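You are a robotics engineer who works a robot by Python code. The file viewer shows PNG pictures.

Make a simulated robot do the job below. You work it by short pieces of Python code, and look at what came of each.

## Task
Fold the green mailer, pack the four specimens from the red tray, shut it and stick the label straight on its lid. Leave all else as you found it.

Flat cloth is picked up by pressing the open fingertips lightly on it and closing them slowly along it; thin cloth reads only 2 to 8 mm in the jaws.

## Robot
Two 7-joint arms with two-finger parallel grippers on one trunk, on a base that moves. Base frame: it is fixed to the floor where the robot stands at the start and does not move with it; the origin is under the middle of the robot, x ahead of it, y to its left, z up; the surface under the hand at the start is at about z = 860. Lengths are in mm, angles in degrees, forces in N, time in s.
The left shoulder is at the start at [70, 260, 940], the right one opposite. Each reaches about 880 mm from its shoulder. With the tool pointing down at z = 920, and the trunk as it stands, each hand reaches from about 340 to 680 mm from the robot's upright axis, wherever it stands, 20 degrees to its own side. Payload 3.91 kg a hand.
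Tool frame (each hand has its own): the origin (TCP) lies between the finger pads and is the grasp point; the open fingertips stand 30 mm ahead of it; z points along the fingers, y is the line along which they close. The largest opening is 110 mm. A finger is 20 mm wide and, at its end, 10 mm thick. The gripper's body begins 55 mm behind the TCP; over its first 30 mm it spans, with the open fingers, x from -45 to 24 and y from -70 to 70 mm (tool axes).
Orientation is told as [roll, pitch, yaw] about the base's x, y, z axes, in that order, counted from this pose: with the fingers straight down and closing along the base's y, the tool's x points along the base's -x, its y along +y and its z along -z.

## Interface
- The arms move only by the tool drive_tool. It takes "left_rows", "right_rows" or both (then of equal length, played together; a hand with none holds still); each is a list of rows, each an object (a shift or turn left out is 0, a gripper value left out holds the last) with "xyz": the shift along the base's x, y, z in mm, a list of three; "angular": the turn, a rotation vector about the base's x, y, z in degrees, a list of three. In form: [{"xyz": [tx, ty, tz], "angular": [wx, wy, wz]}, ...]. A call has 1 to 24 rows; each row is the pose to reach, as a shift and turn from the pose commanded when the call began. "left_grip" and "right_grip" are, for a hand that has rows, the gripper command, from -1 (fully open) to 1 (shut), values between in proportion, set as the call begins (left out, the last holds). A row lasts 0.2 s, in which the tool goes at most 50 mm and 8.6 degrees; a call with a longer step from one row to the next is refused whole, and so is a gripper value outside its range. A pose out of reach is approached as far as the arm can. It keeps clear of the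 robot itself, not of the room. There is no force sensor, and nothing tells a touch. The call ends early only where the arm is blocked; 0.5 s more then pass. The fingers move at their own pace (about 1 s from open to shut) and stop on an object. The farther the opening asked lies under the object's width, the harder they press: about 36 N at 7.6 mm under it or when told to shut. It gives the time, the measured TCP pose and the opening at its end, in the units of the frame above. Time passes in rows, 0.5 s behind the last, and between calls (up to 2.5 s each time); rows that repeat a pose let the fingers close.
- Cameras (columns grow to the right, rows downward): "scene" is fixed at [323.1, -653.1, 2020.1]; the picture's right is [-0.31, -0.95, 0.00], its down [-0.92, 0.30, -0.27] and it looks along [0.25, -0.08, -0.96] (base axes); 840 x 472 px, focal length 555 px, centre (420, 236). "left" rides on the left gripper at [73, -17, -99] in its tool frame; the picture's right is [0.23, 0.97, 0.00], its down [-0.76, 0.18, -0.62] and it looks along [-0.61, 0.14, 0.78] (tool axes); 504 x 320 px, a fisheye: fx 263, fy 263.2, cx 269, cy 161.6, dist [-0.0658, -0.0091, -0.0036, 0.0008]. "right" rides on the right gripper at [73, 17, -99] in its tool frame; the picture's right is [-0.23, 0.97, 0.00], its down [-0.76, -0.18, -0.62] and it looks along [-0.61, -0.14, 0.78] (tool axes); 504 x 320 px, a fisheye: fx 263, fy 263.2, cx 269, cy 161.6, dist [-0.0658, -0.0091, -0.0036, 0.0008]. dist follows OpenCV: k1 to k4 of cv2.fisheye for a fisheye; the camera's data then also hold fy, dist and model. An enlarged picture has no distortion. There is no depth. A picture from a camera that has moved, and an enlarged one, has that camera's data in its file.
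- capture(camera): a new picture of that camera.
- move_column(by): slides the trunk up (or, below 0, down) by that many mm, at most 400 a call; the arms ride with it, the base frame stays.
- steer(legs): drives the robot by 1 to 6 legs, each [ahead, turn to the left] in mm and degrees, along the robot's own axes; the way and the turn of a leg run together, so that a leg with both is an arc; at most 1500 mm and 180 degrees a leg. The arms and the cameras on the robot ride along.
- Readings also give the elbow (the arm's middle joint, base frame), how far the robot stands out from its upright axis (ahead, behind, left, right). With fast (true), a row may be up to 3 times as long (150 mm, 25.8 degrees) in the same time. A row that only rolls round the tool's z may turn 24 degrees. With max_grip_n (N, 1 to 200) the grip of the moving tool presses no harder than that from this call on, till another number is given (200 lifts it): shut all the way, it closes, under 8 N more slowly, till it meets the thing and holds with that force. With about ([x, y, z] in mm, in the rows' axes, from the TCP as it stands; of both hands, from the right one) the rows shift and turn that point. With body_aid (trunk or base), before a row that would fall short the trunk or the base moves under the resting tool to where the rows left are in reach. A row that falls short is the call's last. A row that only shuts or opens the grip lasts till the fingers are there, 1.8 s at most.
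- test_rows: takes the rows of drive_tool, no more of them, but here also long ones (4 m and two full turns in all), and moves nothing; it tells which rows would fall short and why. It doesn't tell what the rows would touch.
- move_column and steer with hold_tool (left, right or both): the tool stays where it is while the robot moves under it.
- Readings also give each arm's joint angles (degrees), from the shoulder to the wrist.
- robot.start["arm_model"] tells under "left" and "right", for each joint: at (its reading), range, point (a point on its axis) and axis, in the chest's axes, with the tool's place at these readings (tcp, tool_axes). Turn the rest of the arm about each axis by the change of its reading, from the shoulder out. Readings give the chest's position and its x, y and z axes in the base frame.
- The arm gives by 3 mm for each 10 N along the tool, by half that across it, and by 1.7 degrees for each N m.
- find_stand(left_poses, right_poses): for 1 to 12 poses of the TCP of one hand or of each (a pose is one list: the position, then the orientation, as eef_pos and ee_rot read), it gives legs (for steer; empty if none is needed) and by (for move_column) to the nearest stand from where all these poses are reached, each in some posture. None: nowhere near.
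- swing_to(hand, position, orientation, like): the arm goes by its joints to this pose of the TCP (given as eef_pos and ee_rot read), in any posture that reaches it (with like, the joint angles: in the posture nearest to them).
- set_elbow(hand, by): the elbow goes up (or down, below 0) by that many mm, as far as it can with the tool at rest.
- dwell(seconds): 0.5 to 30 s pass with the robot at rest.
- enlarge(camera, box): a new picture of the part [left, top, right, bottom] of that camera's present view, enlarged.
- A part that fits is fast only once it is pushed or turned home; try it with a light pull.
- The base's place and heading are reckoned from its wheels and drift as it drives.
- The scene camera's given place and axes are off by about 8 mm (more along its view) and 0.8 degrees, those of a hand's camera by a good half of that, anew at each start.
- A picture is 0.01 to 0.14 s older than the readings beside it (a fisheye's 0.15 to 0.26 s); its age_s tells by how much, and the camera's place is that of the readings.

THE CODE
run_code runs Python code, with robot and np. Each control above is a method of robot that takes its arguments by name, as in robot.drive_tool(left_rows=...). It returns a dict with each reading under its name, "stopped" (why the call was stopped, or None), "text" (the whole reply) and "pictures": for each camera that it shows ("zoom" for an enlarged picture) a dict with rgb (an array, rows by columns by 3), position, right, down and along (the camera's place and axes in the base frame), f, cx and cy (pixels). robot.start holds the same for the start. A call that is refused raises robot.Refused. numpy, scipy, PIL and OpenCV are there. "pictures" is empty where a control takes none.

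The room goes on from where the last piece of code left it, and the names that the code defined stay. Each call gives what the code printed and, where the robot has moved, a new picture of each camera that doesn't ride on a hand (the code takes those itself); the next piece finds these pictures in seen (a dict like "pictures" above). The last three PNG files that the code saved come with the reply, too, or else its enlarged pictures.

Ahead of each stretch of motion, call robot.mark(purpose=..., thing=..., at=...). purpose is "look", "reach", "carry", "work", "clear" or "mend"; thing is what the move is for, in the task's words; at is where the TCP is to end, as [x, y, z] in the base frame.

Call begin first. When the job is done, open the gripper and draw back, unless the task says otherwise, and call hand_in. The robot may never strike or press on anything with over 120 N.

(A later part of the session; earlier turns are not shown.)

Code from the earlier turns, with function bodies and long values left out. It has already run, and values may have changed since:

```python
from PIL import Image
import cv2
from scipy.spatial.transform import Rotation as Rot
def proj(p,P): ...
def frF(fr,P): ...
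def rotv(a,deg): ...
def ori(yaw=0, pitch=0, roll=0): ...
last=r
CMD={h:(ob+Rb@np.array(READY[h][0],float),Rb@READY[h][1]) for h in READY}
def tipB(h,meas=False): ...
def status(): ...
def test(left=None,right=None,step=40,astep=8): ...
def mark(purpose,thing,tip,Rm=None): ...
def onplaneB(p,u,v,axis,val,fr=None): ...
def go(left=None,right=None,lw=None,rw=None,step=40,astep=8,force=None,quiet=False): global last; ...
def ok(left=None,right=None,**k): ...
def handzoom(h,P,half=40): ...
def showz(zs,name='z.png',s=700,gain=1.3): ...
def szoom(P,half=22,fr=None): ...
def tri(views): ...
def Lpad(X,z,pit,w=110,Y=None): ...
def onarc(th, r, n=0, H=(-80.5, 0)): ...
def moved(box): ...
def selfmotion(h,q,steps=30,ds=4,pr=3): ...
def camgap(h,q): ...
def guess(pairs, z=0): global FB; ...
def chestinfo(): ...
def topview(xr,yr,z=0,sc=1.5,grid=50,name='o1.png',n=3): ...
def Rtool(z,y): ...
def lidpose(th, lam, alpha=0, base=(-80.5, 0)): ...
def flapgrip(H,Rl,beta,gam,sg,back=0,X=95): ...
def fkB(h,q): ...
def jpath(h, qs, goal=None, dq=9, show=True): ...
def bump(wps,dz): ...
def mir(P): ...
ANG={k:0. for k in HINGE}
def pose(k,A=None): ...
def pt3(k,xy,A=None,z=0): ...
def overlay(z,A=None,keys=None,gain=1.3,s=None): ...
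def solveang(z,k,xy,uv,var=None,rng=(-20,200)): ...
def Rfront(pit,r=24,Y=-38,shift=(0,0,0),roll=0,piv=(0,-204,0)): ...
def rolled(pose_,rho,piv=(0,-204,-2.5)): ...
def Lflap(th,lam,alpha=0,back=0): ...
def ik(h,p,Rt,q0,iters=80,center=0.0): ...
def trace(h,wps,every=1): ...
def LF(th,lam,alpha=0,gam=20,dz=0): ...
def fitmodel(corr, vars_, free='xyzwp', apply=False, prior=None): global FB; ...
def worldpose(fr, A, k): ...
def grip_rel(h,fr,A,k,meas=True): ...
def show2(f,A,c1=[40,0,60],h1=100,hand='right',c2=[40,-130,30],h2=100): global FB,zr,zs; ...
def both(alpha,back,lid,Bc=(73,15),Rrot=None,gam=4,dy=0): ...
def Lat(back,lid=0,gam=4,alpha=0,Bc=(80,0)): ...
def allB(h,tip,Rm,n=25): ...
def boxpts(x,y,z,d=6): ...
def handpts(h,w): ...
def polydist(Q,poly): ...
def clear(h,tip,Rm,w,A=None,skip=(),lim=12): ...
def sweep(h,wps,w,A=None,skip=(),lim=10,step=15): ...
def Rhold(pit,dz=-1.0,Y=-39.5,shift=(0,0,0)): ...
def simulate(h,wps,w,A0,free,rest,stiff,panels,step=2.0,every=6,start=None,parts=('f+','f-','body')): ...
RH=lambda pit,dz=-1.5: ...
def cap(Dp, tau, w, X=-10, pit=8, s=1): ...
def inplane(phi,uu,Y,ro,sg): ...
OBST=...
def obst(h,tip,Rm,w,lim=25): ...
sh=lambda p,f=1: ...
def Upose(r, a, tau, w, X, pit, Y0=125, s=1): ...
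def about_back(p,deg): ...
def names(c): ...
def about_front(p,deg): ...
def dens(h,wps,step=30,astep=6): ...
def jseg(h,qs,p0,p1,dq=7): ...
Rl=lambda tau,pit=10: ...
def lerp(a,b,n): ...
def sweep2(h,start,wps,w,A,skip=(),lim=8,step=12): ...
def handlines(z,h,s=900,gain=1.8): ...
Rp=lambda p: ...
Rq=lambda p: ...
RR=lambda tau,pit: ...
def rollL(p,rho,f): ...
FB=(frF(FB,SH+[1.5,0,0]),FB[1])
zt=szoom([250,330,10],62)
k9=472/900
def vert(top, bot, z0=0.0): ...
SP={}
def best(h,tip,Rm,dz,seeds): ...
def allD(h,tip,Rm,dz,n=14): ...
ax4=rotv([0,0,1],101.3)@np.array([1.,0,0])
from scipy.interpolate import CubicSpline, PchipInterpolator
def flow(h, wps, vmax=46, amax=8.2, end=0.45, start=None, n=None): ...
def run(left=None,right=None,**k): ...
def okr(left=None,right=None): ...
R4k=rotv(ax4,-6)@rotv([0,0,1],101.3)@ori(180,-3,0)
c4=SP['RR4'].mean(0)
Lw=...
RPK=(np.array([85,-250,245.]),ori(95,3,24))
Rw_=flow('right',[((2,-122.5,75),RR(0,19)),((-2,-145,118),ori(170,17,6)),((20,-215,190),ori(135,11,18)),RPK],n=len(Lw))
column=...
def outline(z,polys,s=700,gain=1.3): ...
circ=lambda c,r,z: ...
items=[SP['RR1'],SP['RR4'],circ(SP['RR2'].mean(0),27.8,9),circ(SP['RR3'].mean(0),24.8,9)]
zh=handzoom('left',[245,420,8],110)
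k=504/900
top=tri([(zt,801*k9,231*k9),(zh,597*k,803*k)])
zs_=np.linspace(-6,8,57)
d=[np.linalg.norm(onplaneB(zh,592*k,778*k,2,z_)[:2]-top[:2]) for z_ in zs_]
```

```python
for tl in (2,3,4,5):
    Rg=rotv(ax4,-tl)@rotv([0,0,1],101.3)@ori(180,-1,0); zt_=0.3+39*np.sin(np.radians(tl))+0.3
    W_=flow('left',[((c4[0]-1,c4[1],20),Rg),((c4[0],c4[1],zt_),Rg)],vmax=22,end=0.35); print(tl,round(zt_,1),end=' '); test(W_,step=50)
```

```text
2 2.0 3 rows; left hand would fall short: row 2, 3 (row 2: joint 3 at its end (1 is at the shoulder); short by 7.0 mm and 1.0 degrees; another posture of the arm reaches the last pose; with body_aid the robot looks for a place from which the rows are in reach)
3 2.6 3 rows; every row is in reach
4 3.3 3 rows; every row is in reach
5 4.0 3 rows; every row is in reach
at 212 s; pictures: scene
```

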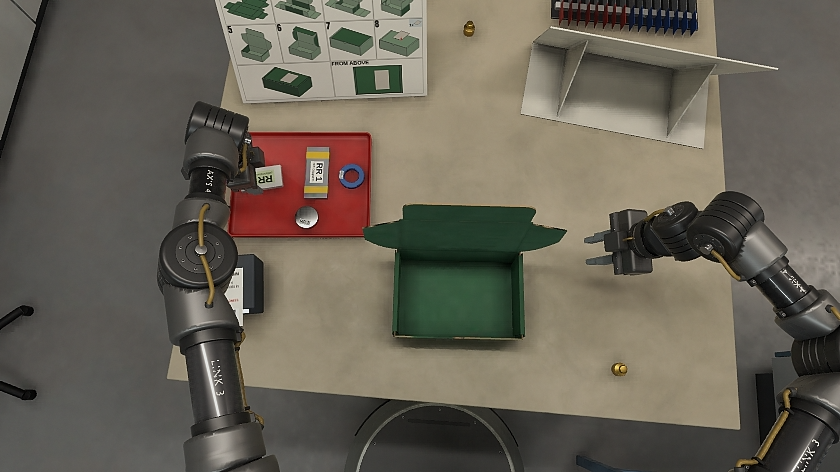

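```python
Rg=rotv(ax4,-3.8)@rotv([0,0,1],101.3)@ori(180,-1,0)
G4=(np.array([c4[0],c4[1]+1,2.2]),Rg)
mark('reach','specimen RR4',G4[0],Rg)
if run(flow('left',[((c4[0]-1,c4[1]+1,20),Rg),G4],vmax=20,end=0.35),lw=61):
    run([G4],lw=0,force=20)
    zh=handzoom('left',[245,425,8],110); Image.fromarray(outline(zh,items[:2],700)).save('z.png')
```

```text
left tip cmd [244.7 433.2   2.2] meas-cmd [ 0.1 -2.4  2.9] rot [ 0.1 -0.1  0.1] w 60.9 q [  81   16 -145   17  -49   48   39]
right tip cmd [  85.  -250.   104.9] meas-cmd [0.9 0.1 0.2] rot [-0.  -0.2 -0.1] w 30.1 q [ 82  45 -84  94 -71   8  43]
left tip cmd [244.7 433.2   2.2] meas-cmd [ 0.5 -2.5  2.6] rot [ 0.4 -0.2  0.1] w 49.3 q [  81   17 -144   17  -50   47   38]
right tip cmd [  85.  -250.   104.9] meas-cmd [1.6 1.1 0.8] rot [-0.  -0.2 -0.1] w 30.1 q [ 82  45 -84  94 -71   8  43]
at 214 s; pictures: scene, z.png
```

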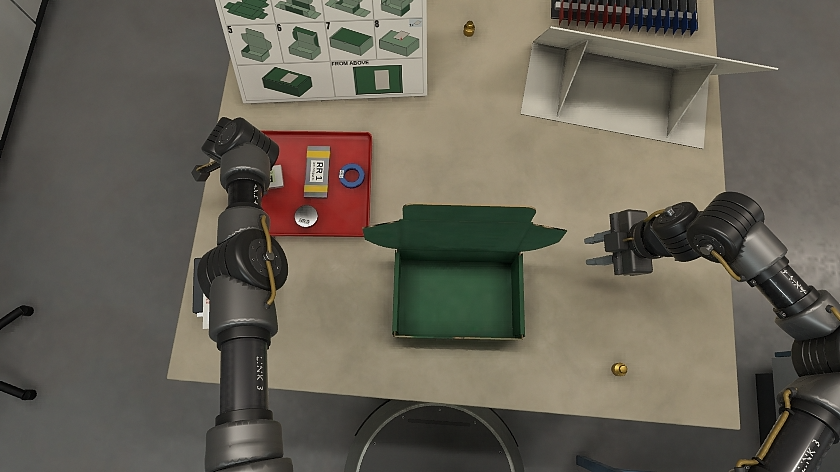

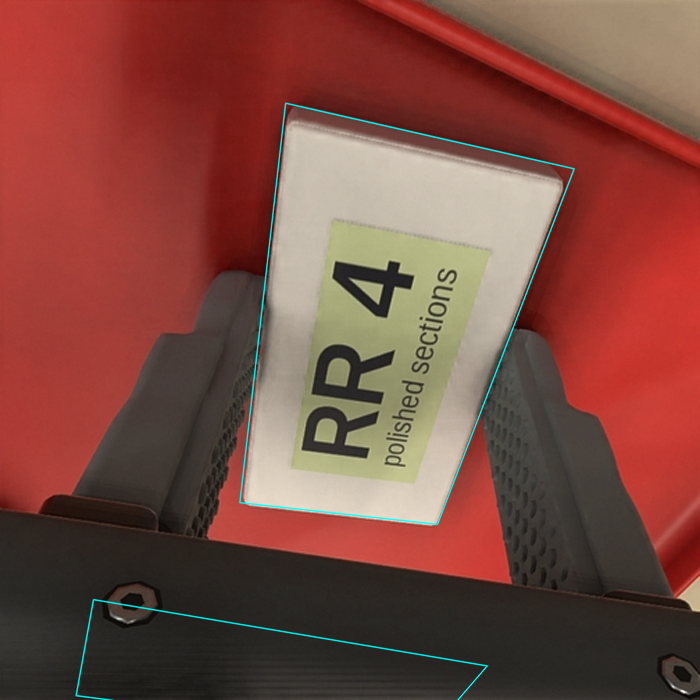

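```python
mark('carry','specimen RR4',(-24,-42,5),Rg)
column(140)
zh=handzoom('left',tipB('left')[0],110); showz([zh],'s.png',600)
Rp4=rotv([0,0,1],-11.3)@Rg
Lw=flow('left',[((130,370,145),rotv([0,1,0],-6)@rotv([0,0,1],-4)@Rg),((20,275,138),rotv([0,1,0],-6)@rotv([0,0,1],-8)@Rg),((-20,120,124),rotv([0,1,0],-3)@Rp4),((-25,-20,104),Rp4),((-25,-42,60),Rp4),((-24,-42,22),Rp4)])+flow('left',[((-24,-42,4.2),Rp4)],vmax=12,start=(np.array([-24,-42,22.]),Rp4))
sweep2('left',tipB('left'),Lw,50,ANG,lim=10); trace('left',Lw,4); okk=okr(Lw); print(last['left_width'])
```

```text
trunk 140.0 None
left tip cmd [244.7 433.2 142.2] meas-cmd [ 0.4 -0.1 -0.4] rot [ 0.1 -0.2  0.2] w 49.6 q [  81   16 -144   16  -49   47   38]
right tip cmd [  85.  -250.   244.9] meas-cmd [ 2.   1.4 -0.5] rot [-0.  -0.1 -0. ] w 30.1 q [ 82  45 -84  94 -71   8  43]
   [-24. -42.  11.] {'f-:floor': 8.6}
   [-24. -42.   4.] {'f+:table': 8.3, 'f+:floor': 5.7, 'f-:table': 4.3, 'f-:floor': 1.7, 'body:front': 9.0}
0 [  83   34 -105   47  -66    6   28] 0.2 tip [206. 415. 144.] J6 [184. 416. 363.] J5 [173. 408. 439.] elb [-49. 436. 507.] cam 182
4 [  81   48 -103  104  -66  -18   61] 0.0 tip [ 62. 322. 142.] J6 [ 24. 325. 359.] J5 [ 31. 339. 435.] elb [-104.  515.  510.] cam 174
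8 [  82   27 -110  116  -70  -24   90] 0.0 tip [-13. 171. 129.] J6 [-43. 175. 347.] J5 [-21. 176. 422.] elb [-32. 396. 501.] cam 179
12 [  82   -1 -112   96  -68  -15   98] 0.0 tip [-25.  -1. 110.] J6 [-41.   3. 330.] J5 [-28.   1. 406.] elb [-11. 217. 494.] cam 181
16 [  70   -8 -117   74  -61  -17   86] 0.0 tip [-24. -42.  11.] J6 [-39. -38. 231.] J5 [-21. -35. 306.] elb [-42. 169. 419.] cam 179
17 [  69   -8 -116   73  -61  -17   84] 0.0 tip [-24. -42.   4.] J6 [-39. -38. 224.] J5 [-21. -35. 299.] elb [-45. 169. 412.] cam 179
18 rows; every row is in reach
49.6
at 217 s; pictures: scene, s.png
```

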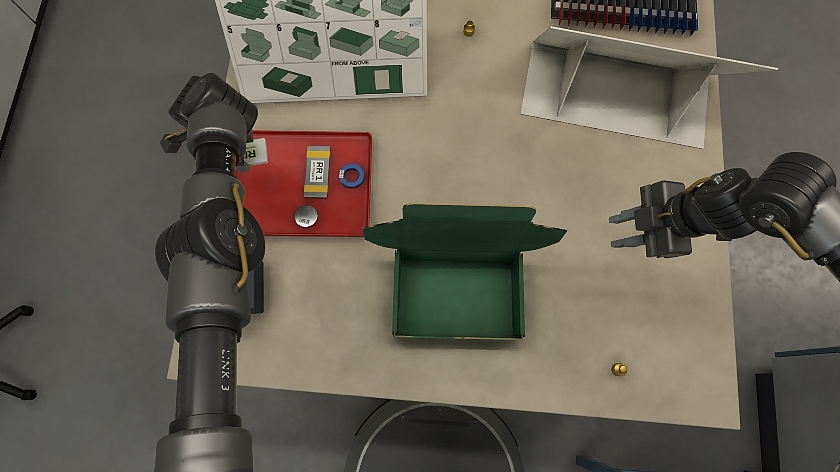

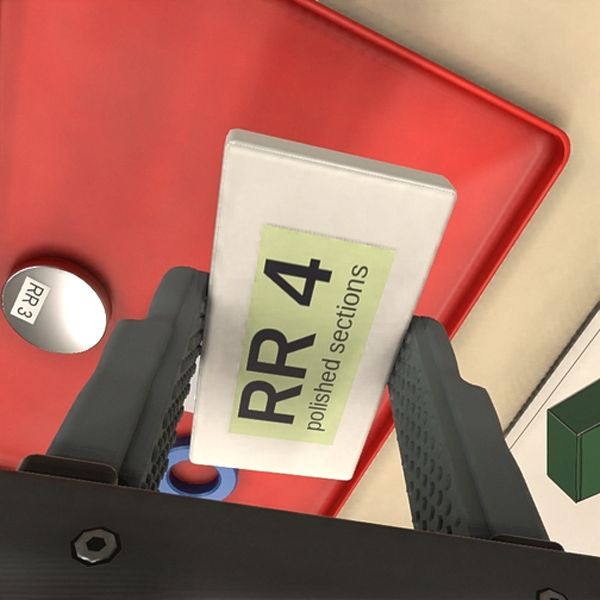

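```python
Lw[-1]=(np.array([-24,-42,4.6]),Rp4,50)
if okk and run(Lw):
    zt=szoom([250,330,10],62); Image.fromarray(outline(zt,[items[0]]+items[2:],900)).save('s.png')
    show2(FB,ANG,[0,0,40],60,'left',[-24,-30,10],120)
```

```text
left tip cmd [-24.  -42.    4.6] meas-cmd [ 0.  -0.2  0.7] rot [0.2 0.1 0.1] w 49.4 q [  70   -8 -116   74  -61  -17   85]
right tip cmd [  85.  -250.   244.9] meas-cmd [0.9 1.3 0.4] rot [-0.  -0.1 -0. ] w 30.1 q [ 82  45 -84  94 -71   8  43]
at 222 s; pictures: scene, s.png, z.png
```

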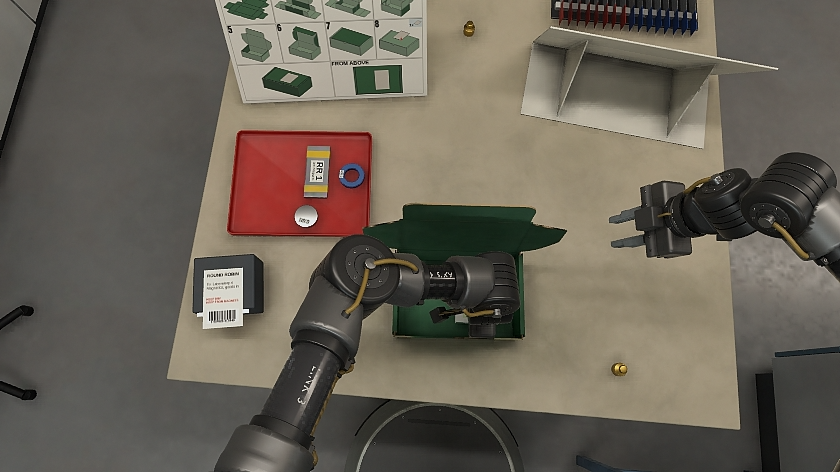

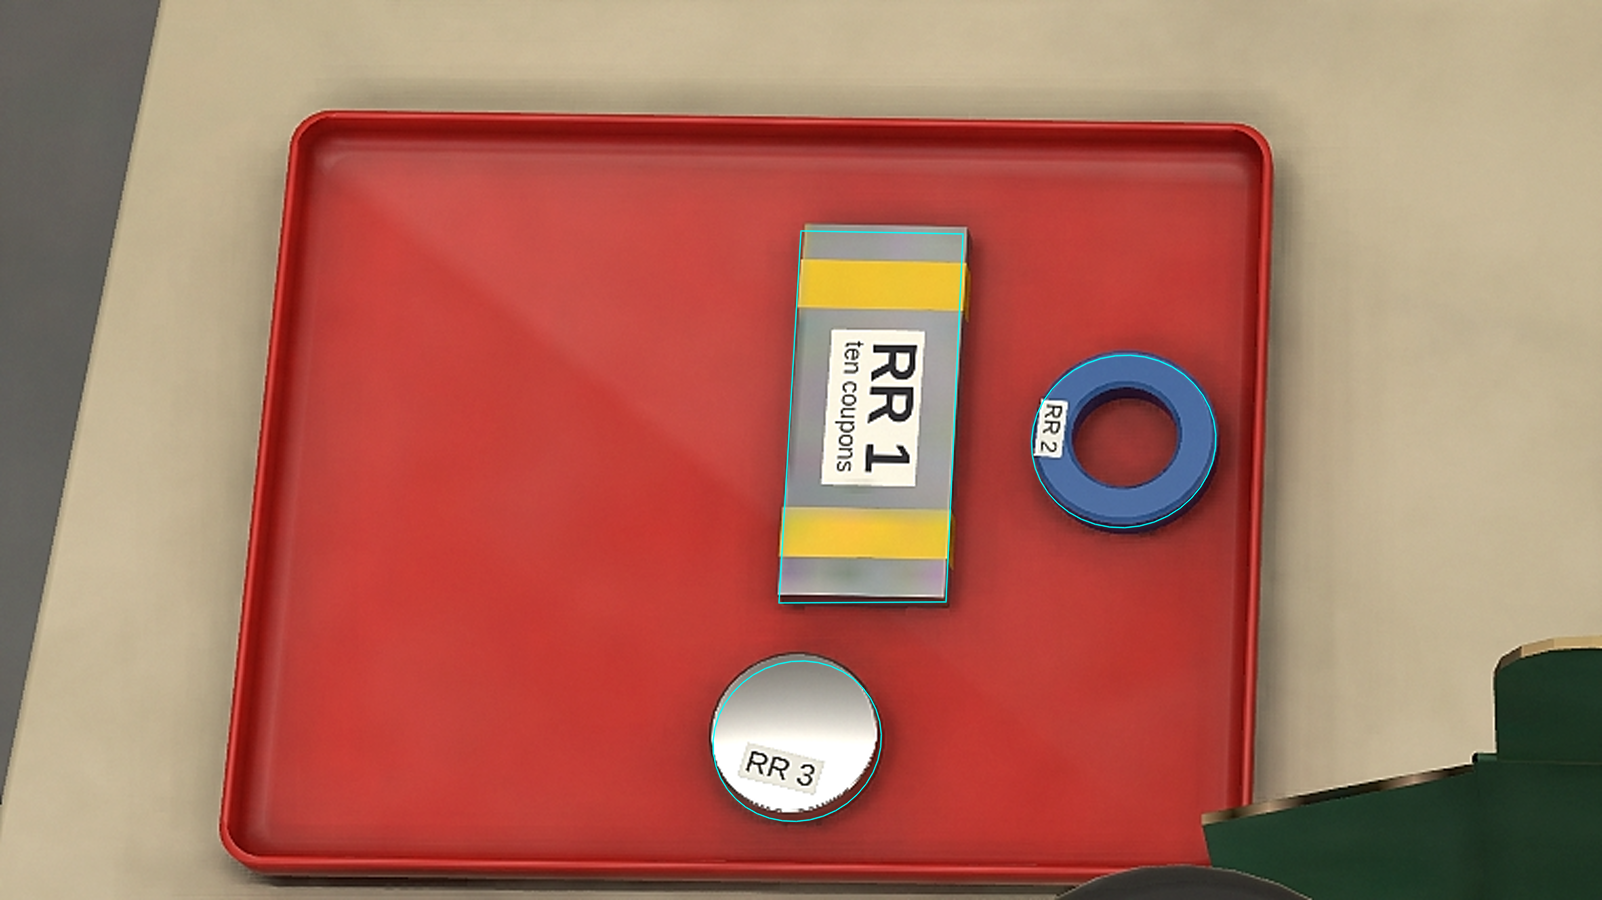

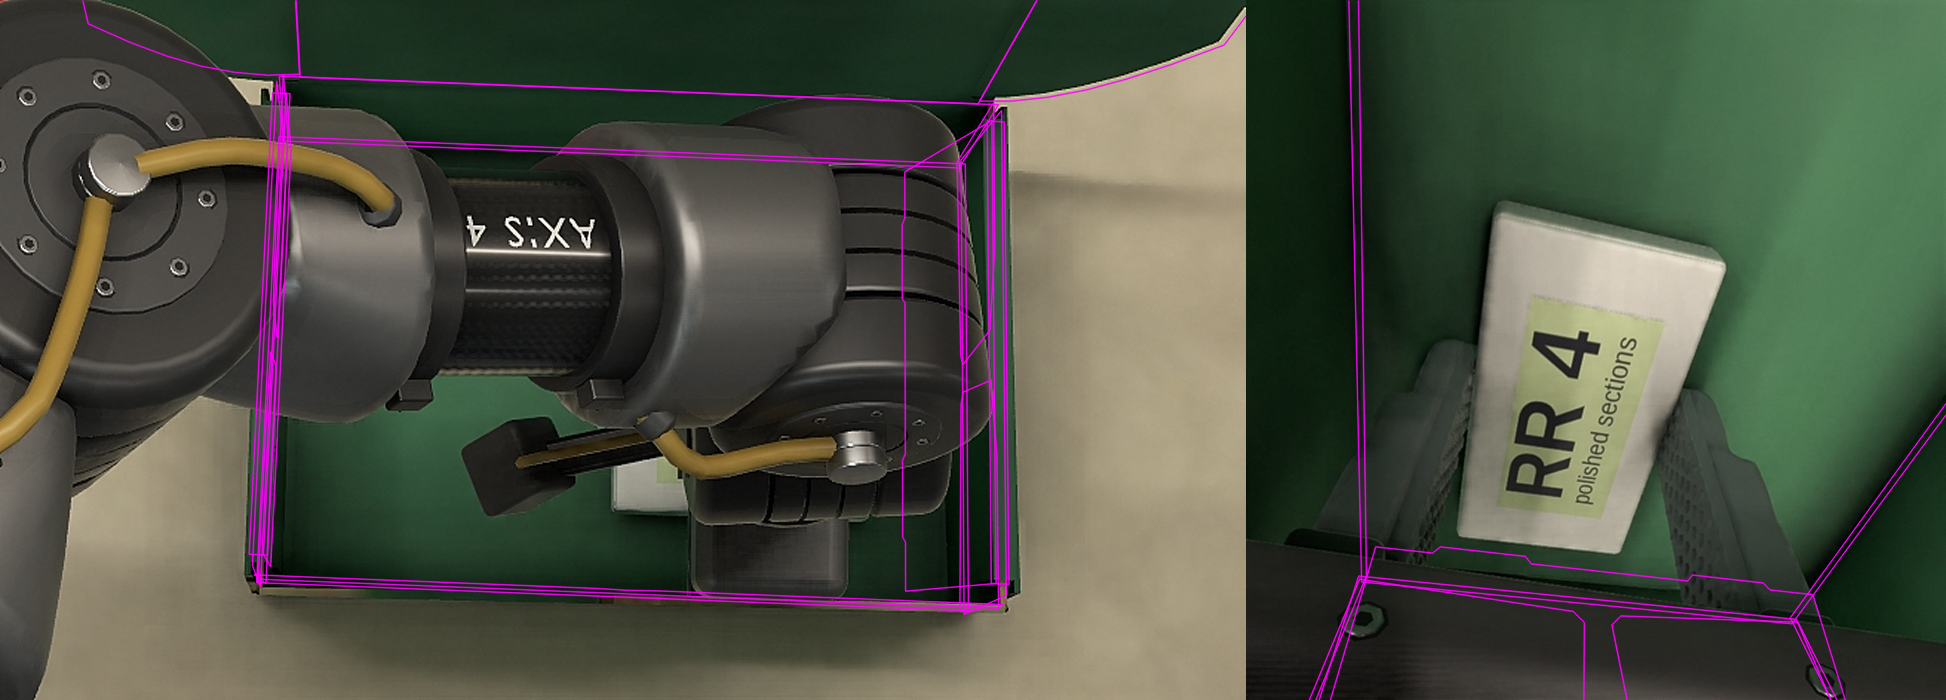

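```python
ANG.update(bR=90,iR=90,front=85,back=85)
pl=lambda u,v,h: onplaneB(zt,u*k9,v*k9,2,h)
SP['RR1']=np.array([pl(u,v,9.7) for u,v in ((805,224),(967,228),(946,597),(779,595))]); c2=pl(1125,437,9); c3=pl(795,733,9); c1=SP['RR1'].mean(0)
d1=SP['RR1'][:2].mean(0)-SP['RR1'][2:].mean(0); a1=np.degrees(np.arctan2(d1[1],d1[0])); print(c1.round(1),round(a1,1),c2.round(1),c3.round(1),np.linalg.norm(pl(1072,437,9)-pl(1181,437,9)).round(1))
OBST['tray']=([122,184,-3],[362,497,20])
Rd3=ori(180,20,0); G3=(np.array([c3[0]+2,c3[1],3.6]),Rd3)
Lw=flow('left',[((-26,-40,60),Rp4),((-26,-10,102),ori(262,7,0)),((-22,130,116),ori(232,13,0)),((25,270,104),ori(203,18,0)),((125,320,62),ori(183,20,0)),((c3[0]-4,c3[1],24),Rd3)])
Lw+=flow('left',[G3],vmax=14,start=Lw[-1][:2])
sweep2('left',tipB('left'),Lw[:-4],62,ANG,lim=10); trace('left',Lw,4)
if okr(Lw):
    mark('clear','specimen RR4',(-26,-10,102),Rp4); run([tipB('left')],lw=61,force=200,quiet=True)
    mark('reach','specimen RR3',G3[0],Rd3)
    if run(Lw):
        zh=handzoom('left',c3,110); Image.fromarray(outline(zh,[circ(c3,24.8,9),SP['RR1']],700)).save('z.png')
```

```text
[266.3 311.4   9.7] 1.6 [260.6 235.3   9. ] [163.2 326.1   9. ] 32.9
0 [  74   -7 -113   81  -66  -16   90] 0.0 tip [-26. -41.  47.] J6 [-40. -37. 267.] J5 [-23. -36. 343.] elb [-32. 177. 439.] cam 180
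4 [  86    6 -119  110  -66  -24   78] 0.0 tip [-24.  72. 114.] J6 [-65.  71. 330.] J5 [-49.  62. 406.] elb [ -6. 265. 515.] cam 176
8 [  87   31 -125  119  -57  -35   28] 0.0 tip [  1. 226. 111.] J6 [-61. 225. 322.] J5 [-36. 229. 395.] elb [-43. 426. 520.] cam 157
12 [  82   41 -123   94  -40  -24  -35] 0.0 tip [115. 317.  68.] J6 [ 40. 317. 275.] J5 [ 39. 337. 350.] elb [-78. 480. 495.] cam 163
16 [  72   34 -118   71  -34  -16  -51] 0.0 tip [165. 326.   4.] J6 [ 90. 326. 210.] J5 [ 77. 343. 285.] elb [-70. 442. 438.] cam 170
17 rows; every row is in reach
left tip cmd [165.2 326.1   3.6] meas-cmd [ 0.1 -2.6  1.3] rot [ 0.  -0.4  0.3] w 61.2 q [  73   33 -121   71  -32  -15  -49]
right tip cmd [  85.  -250.   244.9] meas-cmd [0.6 1.3 0.5] rot [-0.  -0.2 -0.1] w 30.1 q [ 82  45 -84  94 -71   8  43]
at 227 s; pictures: scene, z.png
```

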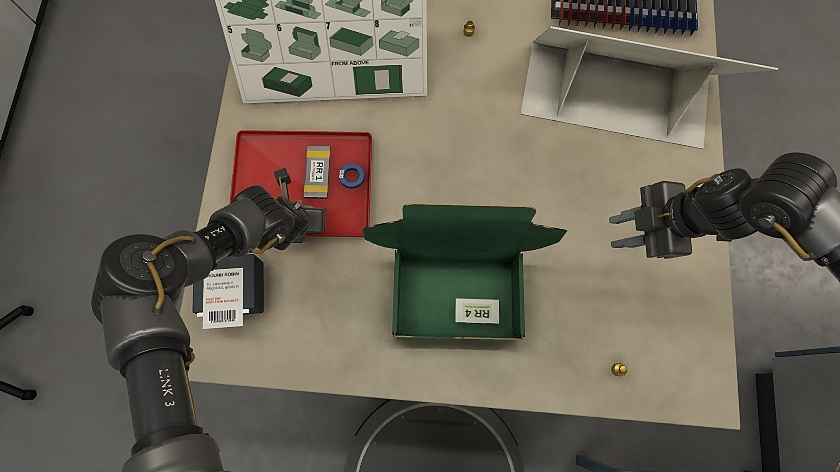

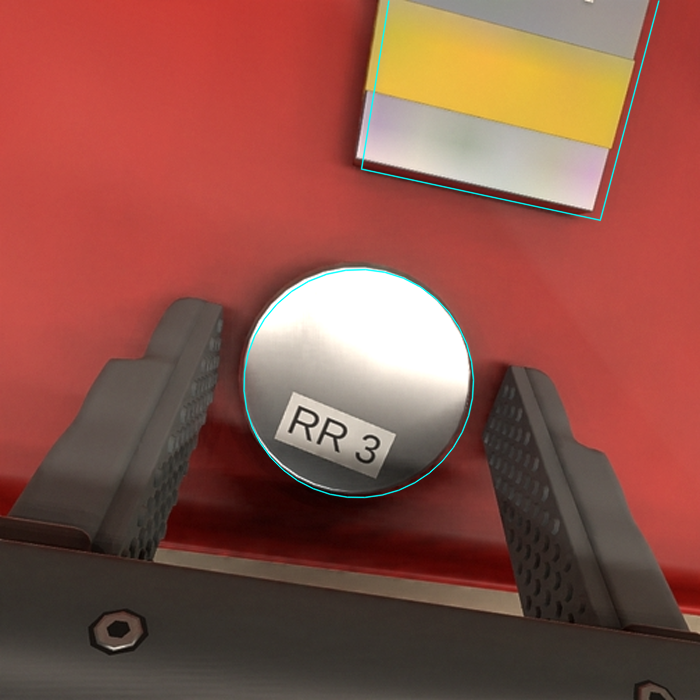

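```python
def carry(frm,to,Rm0,Rm1,via):
    W_=flow('left',[(np.array(frm)+[-5,0,24],Rm0)]+via+[((to[0]-22,to[1]+22,104),Rm1),((to[0]-10,to[1],58),Rm1),((to[0]-2,to[1],to[2]+17),Rm1)],start=(np.array(frm,float),Rm0))
    return W_+flow('left',[(to,Rm1)],vmax=13,start=W_[-1][:2])
def fetch(to,Rm1,via):
    c_=tipB('left')
    W_=flow('left',[(c_[0]+[-12,0,52],c_[1]),((c_[0][0]-26,c_[0][1]+28,104),c_[1])]+via+[(np.array(to)+[-6,0,22],Rm1)])
    return W_+flow('left',[(to,Rm1)],vmax=14,start=W_[-1][:2])
G3b=(G3[0]+[0,2,-0.5],Rd3); T3=(37,-57,4.4)
Lw=carry(G3b[0],T3,Rd3,Rd3,[((105,312,72),Rd3),((15,262,108),Rd3),((-8,130,116),Rd3)])
sweep2('left',G3b,Lw,50,ANG,lim=6); trace('left',Lw,5)
if okr([G3b]+Lw):
    run([G3b,G3b],lw=0,force=25,quiet=True); print('w',last['left_width'],(tipB('left',True)[0]).round(1))
    if 46<last['left_width']<53:
        mark('carry','specimen RR3',T3,Rd3); run(Lw); show2(FB,ANG,[0,0,40],60,'left',[30,-50,10],120)
```

```text
[160. 327.  16.] {'f+:tray': 0.0, 'f-:tray': 0.0}
   [154. 327.  30.] {'f+:tray': 6.0, 'f-:tray': 6.0}
   [ 36. -57.  11.] {'body:bR': 4.6, 'body:iR': 5.5}
   [ 37. -57.   4.] {'f+:table': 3.6, 'f+:floor': 1.0, 'f-:table': 3.6, 'f-:floor': 1.0, 'body:bR': 2.0, 'body:iR': 0.7, 'cam:lid': 5.7}
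0 [  77   38 -119   81  -37  -19  -47] 0.0 tip [149. 326.  43.] J6 [ 73. 326. 250.] J5 [ 65. 345. 325.] elb [-74. 464. 471.] cam 168
5 [  81   31 -116  120  -66  -42   -2] 0.0 tip [ -1. 206. 113.] J6 [-76. 206. 320.] J5 [-47. 208. 392.] elb [-45. 421. 490.] cam 145
10 [  82   -6 -117   96  -70  -30   15] 0.0 tip [ 10. -15. 108.] J6 [-66. -15. 315.] J5 [-54. -25. 391.] elb [-18. 182. 494.] cam 159
15 [  67  -11 -117   67  -58  -32   -9] 0.0 tip [ 37. -57.   4.] J6 [-38. -57. 211.] J5 [-22. -51. 287.] elb [-56. 150. 403.] cam 154
17 rows; every row is in reach
w 48.8 [165.7 326.4   6.1]
left tip cmd [ 37.  -57.    4.4] meas-cmd [-0.7 -1.8 -0.8] rot [-0.   0.   0.2] w 48.7 q [  68  -12 -119   67  -57  -31   -8]
right tip cmd [  85.  -250.   244.9] meas-cmd [1.1 1.  0.1] rot [-0.  -0.1 -0. ] w 30.1 q [ 82  45 -84  94 -71   8  43]
at 231 s; pictures: scene, z.png
```

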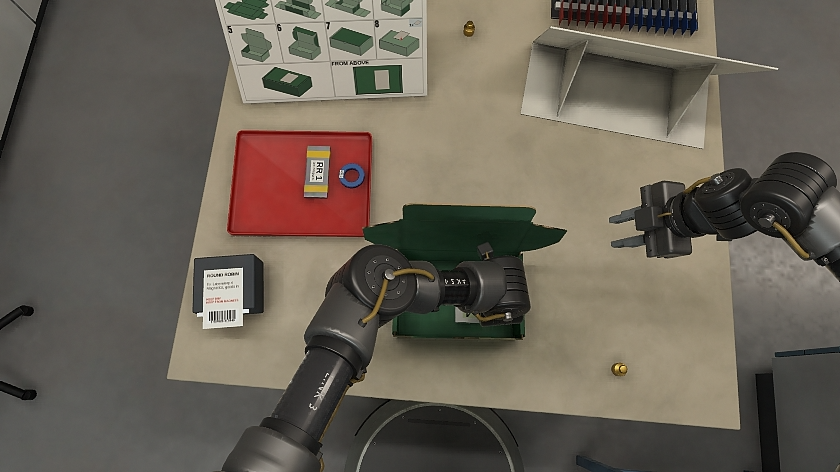

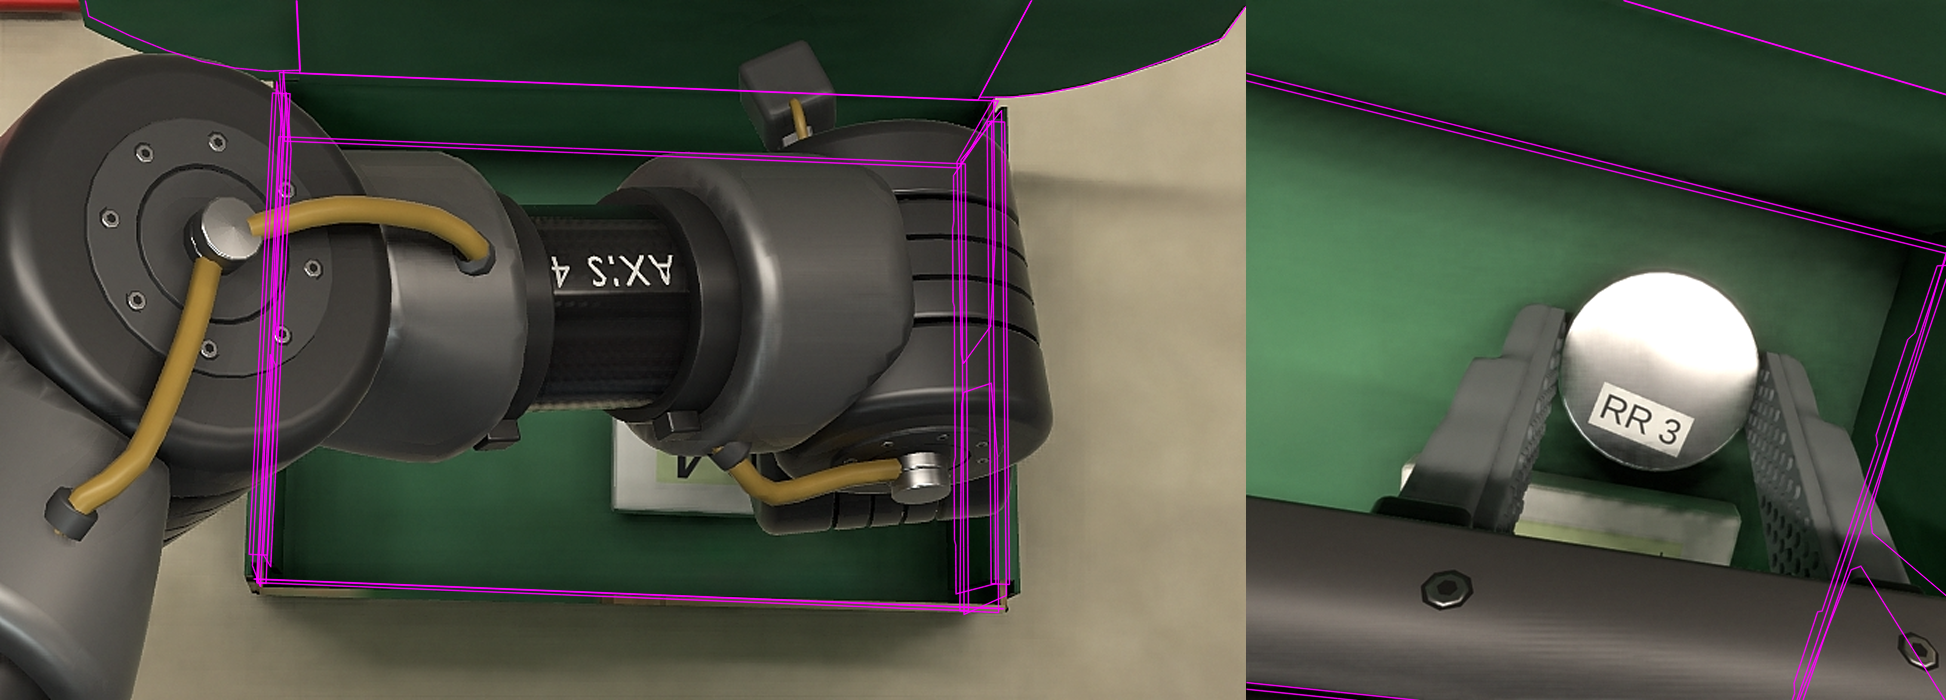

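```python
Rd2=ori(180,22,0); G2=np.array([c2[0]+1.7,c2[1]+19.7+1.5,5.8])
Lw=fetch(G2,Rd2,[((-6,130,116),Rd3),((25,265,108),Rd3),((140,285,80),Rd2),((225,262,48),Rd2)])
pre=[w_ for w_ in Lw if w_[0][2]>24 or w_[0][0]<200]; pre=flow('left',[(tipB('left')[0]+[-12,0,52],Rd3),((11,-29,104),Rd3),((-6,130,116),Rd3),((25,265,108),Rd3),((140,285,82),Rd2),((228,262,50),Rd2),(G2+[0,0,19],Rd2)])
sweep2('left',tipB('left'),pre,56,ANG,lim=8); trace('left',pre,5)
if okr(pre+[(G2,Rd2,20)]):
    mark('clear','specimen RR3',(11,-29,104),Rd3); run([tipB('left')]+pre[:3],lw=57,force=200,quiet=True)
    mark('reach','specimen RR2',G2,Rd2)
    if run(pre[3:],lw=28):
        zh=handzoom('left',c2,100); Image.fromarray(outline(zh,[circ(c2,27.8,9),circ(c2,16.4,9),SP['RR1']],800)).save('z.png')
```

```text
[253. 258.  33.] {'f+:tray': 9.0, 'f-:tray': 9.0}
   [262. 256.  25.] {'f+:tray': 1.0, 'f-:tray': 1.0}
0 [  71  -11 -115   76  -65  -33   -1] 0.0 tip [ 27. -57.  47.] J6 [-48. -57. 254.] J5 [-31. -56. 329.] elb [-43. 154. 431.] cam 154
5 [  84   12 -121  116  -68  -38   15] 0.0 tip [ -6. 118. 116.] J6 [-81. 118. 323.] J5 [-59. 105. 396.] elb [-10. 306. 506.] cam 151
10 [  81   41 -118  104  -47  -32  -32] 0.0 tip [ 86. 281.  95.] J6 [  6. 281. 300.] J5 [ 15. 303. 374.] elb [-77. 478. 499.] cam 155
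15 [  70   16 -113   41  -38   -5  -56] 0.0 tip [262. 256.  25.] J6 [180. 256. 229.] J5 [154. 262. 302.] elb [-35. 328. 424.] cam 177
17 rows; every row is in reach
left tip cmd [262.3 256.5  24.8] meas-cmd [-1.  -0.1  0.9] rot [0.2 0.1 0. ] w 27.6 q [  73   15 -121   43  -36   -2  -50]
right tip cmd [  85.  -250.   244.9] meas-cmd [0.3 1.8 0.8] rot [-0.  -0.2 -0.1] w 30.1 q [ 82  45 -84  94 -71   8  43]
at 236 s; pictures: scene, z.png
```

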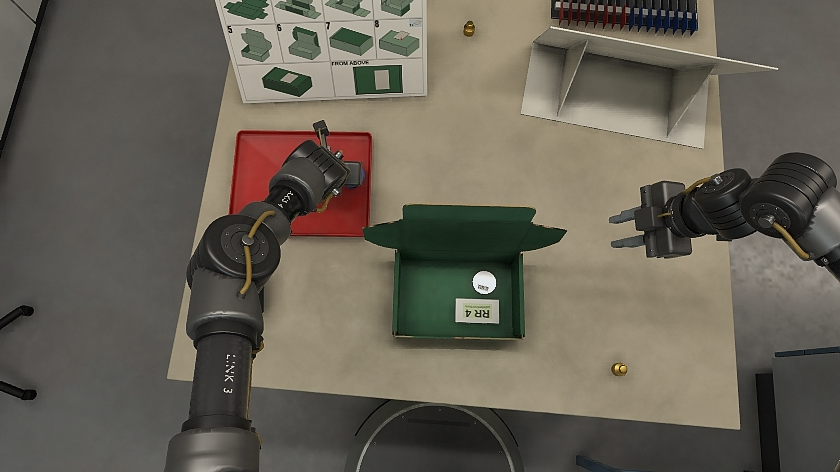

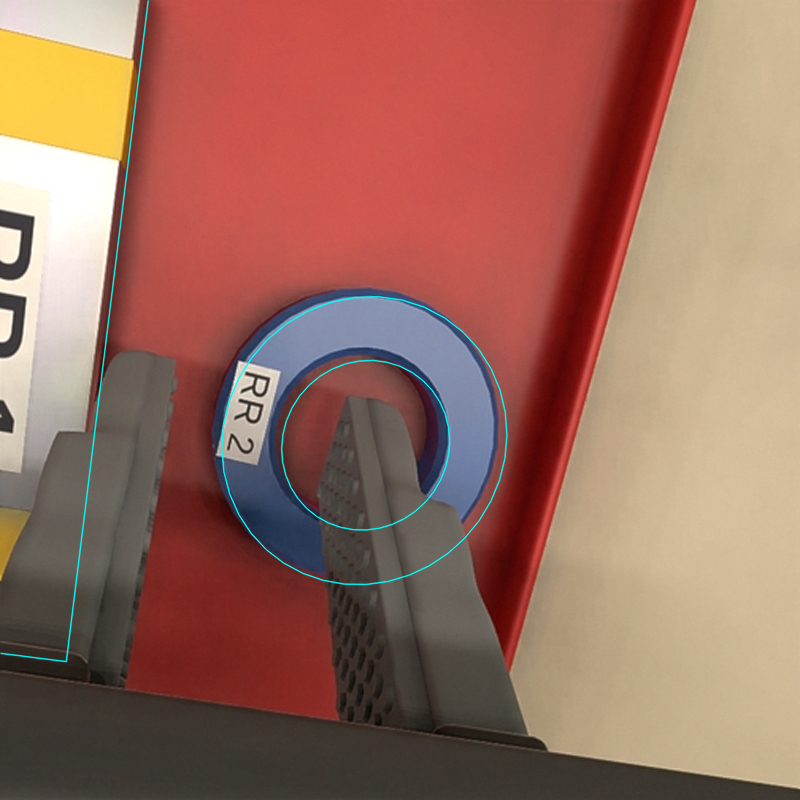

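```python
G2=np.array([264.3,257.0,5.9]); T2=(38.5,18,4.6)
run([(G2+[0,0,9],Rd2,11),(G2,Rd2,5)],quiet=True); print((tipB('left',True)[0]).round(1))
Lw=carry(G2,T2,Rd2,Rd2,[((200,270,62),Rd2),((110,282,92),Rd2),((15,255,112),Rd2),((-6,150,116),Rd2)])
sweep2('left',(G2+[0,0,25],Rd2),Lw,17,ANG,lim=5)
if tipB('left',True)[0][2]<9.5 and okr(Lw):
    run([(G2,Rd2)],lw=0,force=20,quiet=True); print('w',last['left_width'])
    if 9<last['left_width']<20:
        mark('carry','specimen RR2',T2,Rd2); run(Lw); show2(FB,ANG,[0,0,40],60,'left',[35,0,10],120)
```

```text
[263.6 255.3   7.6]
   [38. 18.  5.] {'f+:table': 3.5, 'f+:floor': 0.9, 'f-:table': 3.5, 'f-:floor': 0.9}
16 rows; every row is in reach
w 16.3
left tip cmd [38.5 18.   4.6] meas-cmd [ 0.5 -1.7  1.2] rot [ 0.2 -0.1 -0.1] w 16.1 q [  69   -1 -119   81  -56  -38   -6]
right tip cmd [  85.  -250.   244.9] meas-cmd [1.2 0.9 0.1] rot [-0.  -0.1 -0. ] w 30.1 q [ 82  45 -84  94 -71   8  43]
at 242 s; pictures: scene, z.png
```

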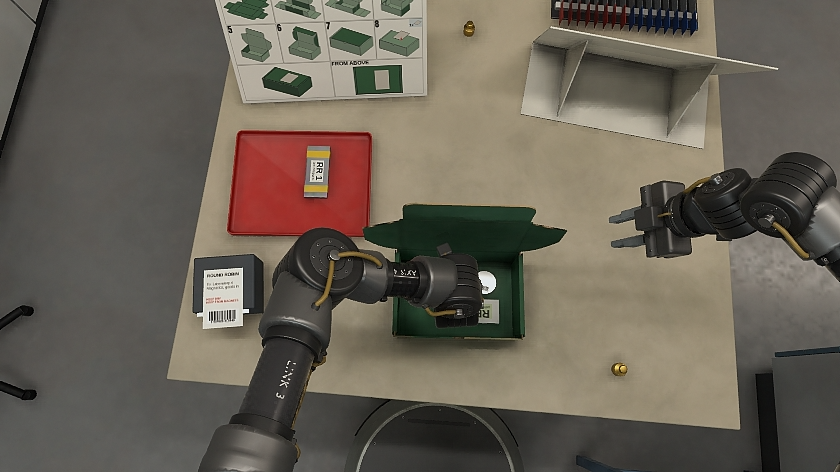

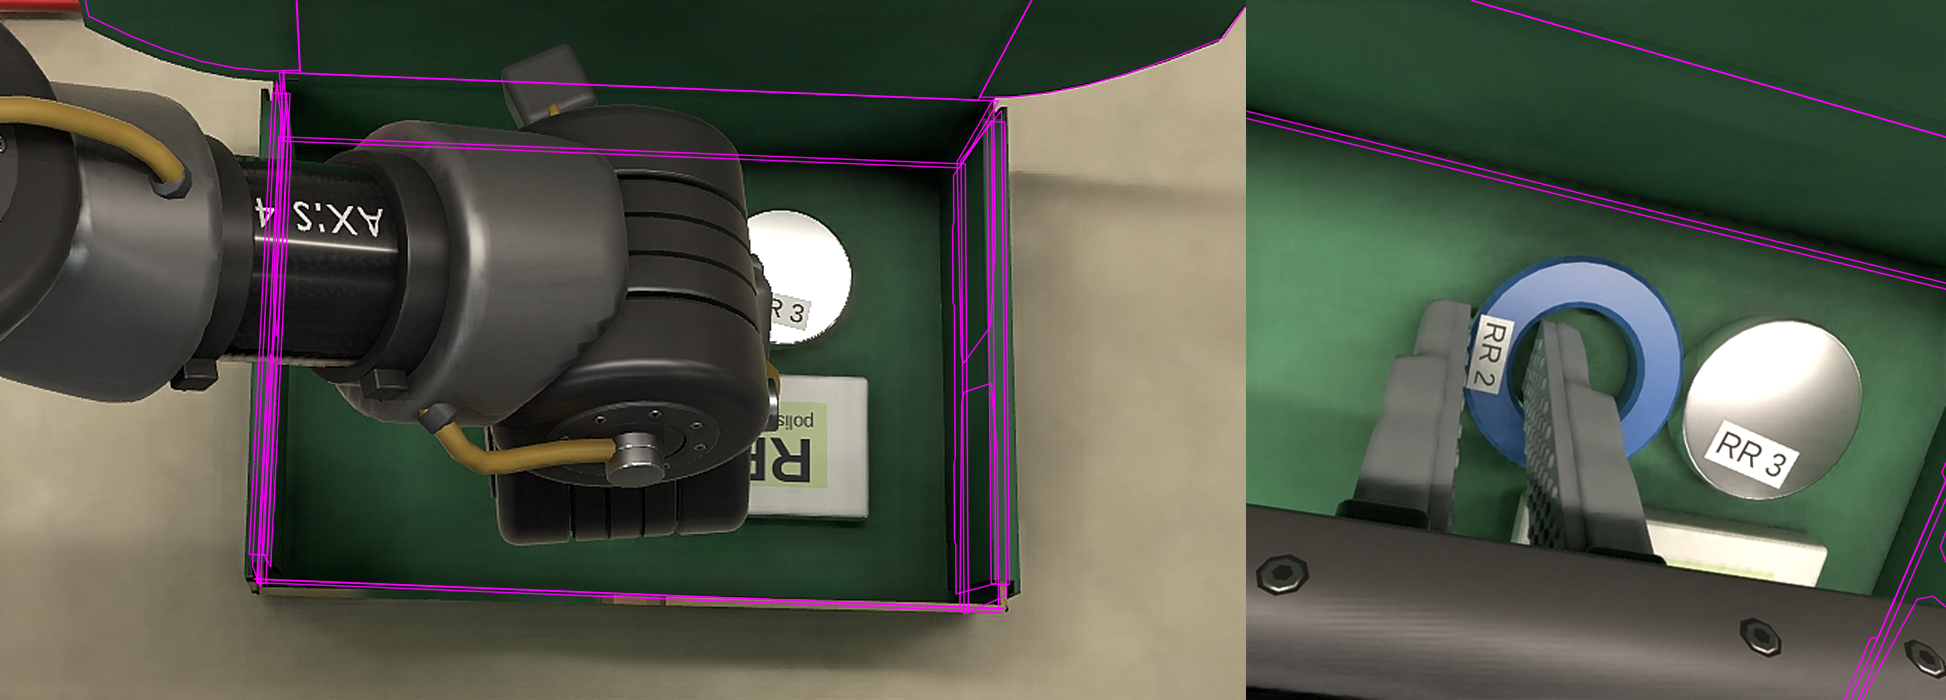

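```python
Rd1=rotv([0,0,1],a1)@ori(180,22,0); G1=np.array([c1[0]+2.3,c1[1]+3.0,6.0]); c_=tipB('left')
pre=flow('left',[(c_[0]+[-2,0,22],Rd2),(c_[0]+[-14,4,62],Rd2),((8,60,106),Rd2),((-4,160,116),Rd2),((30,270,108),Rd2),((140,305,80),Rd1),((232,314,50),Rd1),(G1+[-4,0,20],Rd1)])
pre+=flow('left',[(G1,Rd1)],vmax=14,start=pre[-1][:2]); print([p[0].round() for p in pre[:3]])
sweep2('left',pre[1],pre[2:-3],62,ANG,lim=8); trace('left',pre,5)
if okr(pre):
    mark('clear','specimen RR2',(8,60,106),Rd2); run([c_,(c_[0]+[-1,0,14],Rd2)]+pre[:2],lw=25,force=200,quiet=True)
    mark('reach','specimen RR1',G1,Rd1)
    if run(pre[2:],lw=63):
        zh=handzoom('left',c1,120); Image.fromarray(outline(zh,[SP['RR1']],800)).save('z.png')
```

```text
[array([31., 19., 48.]), array([17., 33., 87.]), array([  6.,  69., 108.])]
0 [  73    0 -116   89  -64  -39    1] 0.0 tip [31. 19. 48.] J6 [-51.  19. 252.] J5 [-29.  18. 327.] elb [-26. 226. 435.] cam 149
5 [  84   27 -122  121  -63  -44    2] 0.0 tip [  1. 201. 115.] J6 [-81. 201. 319.] J5 [-52. 199. 391.] elb [-35. 404. 503.] cam 143
10 [  78   37 -114   83  -42  -22  -44] 0.0 tip [165. 308.  73.] J6 [ 83. 306. 277.] J5 [ 75. 327. 352.] elb [-69. 461. 479.] cam 165
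15 [  67   16 -113   29  -36    3  -62] 0.0 tip [269. 314.   6.] J6 [186. 312. 210.] J5 [156. 308. 281.] elb [-44. 330. 402.] cam 180
16 rows; every row is in reach
left tip cmd [268.6 314.4   6. ] meas-cmd [ 0.8 -0.5  1.4] rot [ 0.2 -0.2 -0.1] w 62.6 q [  68   16 -118   31  -34    4  -58]
right tip cmd [  85.  -250.   244.9] meas-cmd [1.2 0.7 0. ] rot [-0.  -0.1 -0. ] w 30.1 q [ 82  45 -84  94 -71   8  43]
at 246 s; pictures: scene, z.png
```

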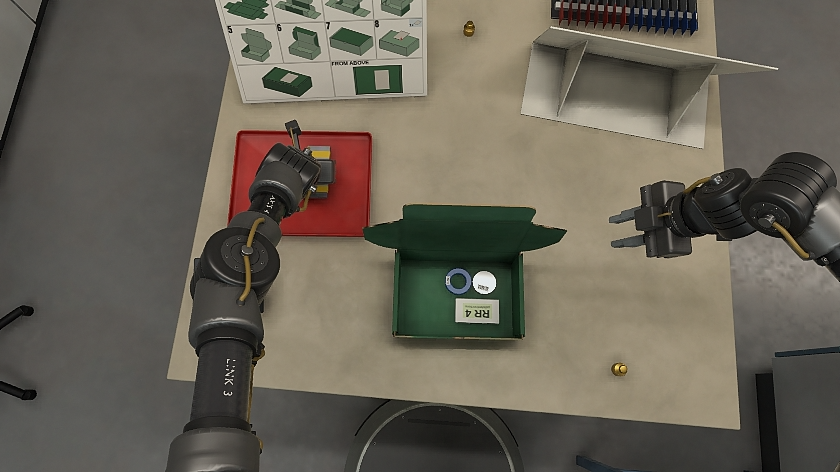

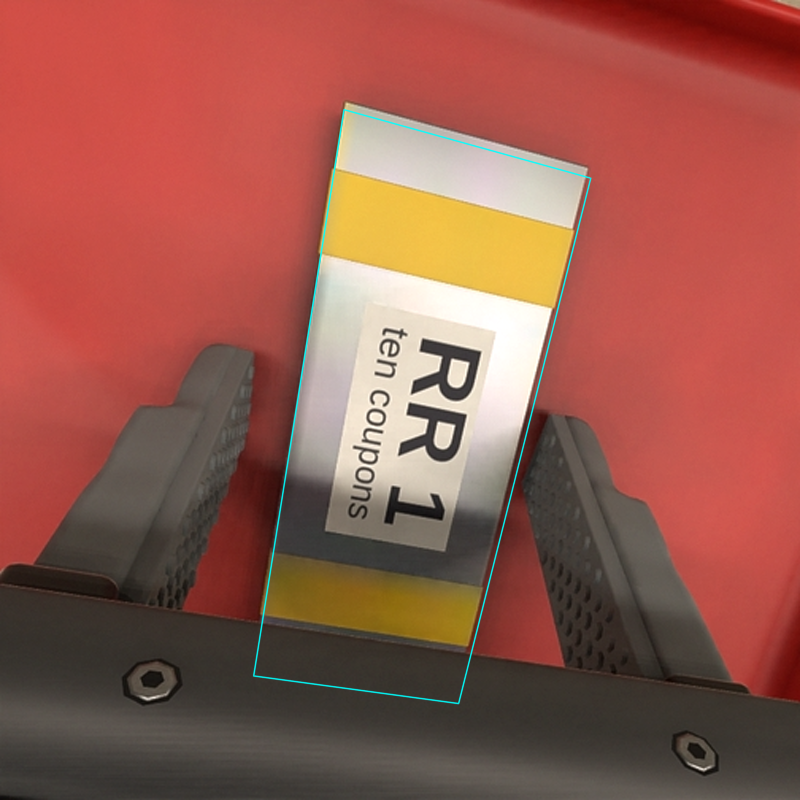

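```python
G1b=G1+[2,-1.5,-0.3]; T1=(10,60,5.2)
Lw=flow('left',[(G1b+[-5,0,26],Rd1),((205,312,66),Rd1),((110,300,96),Rd2),((12,262,114),Rd2),((-4,160,118),Rd2),((-2,76,106),Rd2),((4,60,58),Rd2),((9,60,22),Rd2)],start=(G1b,Rd1),vmax=42)
Lw=[(G1b+[-1,0,9],Rd1,50)]+Lw+flow('left',[(T1,Rd2)],vmax=12,start=Lw[-1][:2])
sweep2('left',Lw[1],Lw[2:],50,ANG,lim=5)
if okr(Lw):
    run([(G1b,Rd1)]*2,lw=0,force=200,quiet=True); print('w',last['left_width'],tipB('left',True)[0].round(1))
    if 45<last['left_width']<53:
        mark('carry','specimen RR1',T1,Rd2); run(Lw); show2(FB,ANG,[0,0,40],60,'left',[10,55,10],130)
```

```text
[10. 60. 12.] {'body:bL': 3.0, 'body:iL': 4.3}
   [10. 60.  5.] {'f+:table': 4.1, 'f+:floor': 1.5, 'f-:table': 4.1, 'f-:floor': 1.5, 'body:efL': 1.8, 'body:oL': 3.7, 'body:bL': 0.0, 'body:iL': 0.0}
18 rows; every row is in reach
w 49.5 [270.2 310.5   7.7]
left tip cmd [10.  60.   5.2] meas-cmd [ 0.  -1.6  2.1] rot [ 0.1 -0.2  0.2] w 49.5 q [  71    4 -124   92  -55  -42    0]
right tip cmd [  85.  -250.   244.9] meas-cmd [ 1.6  0.9 -0.1] rot [-0.  -0.1 -0. ] w 30.1 q [ 82  45 -84  94 -71   8  43]
at 251 s; pictures: scene, z.png
```

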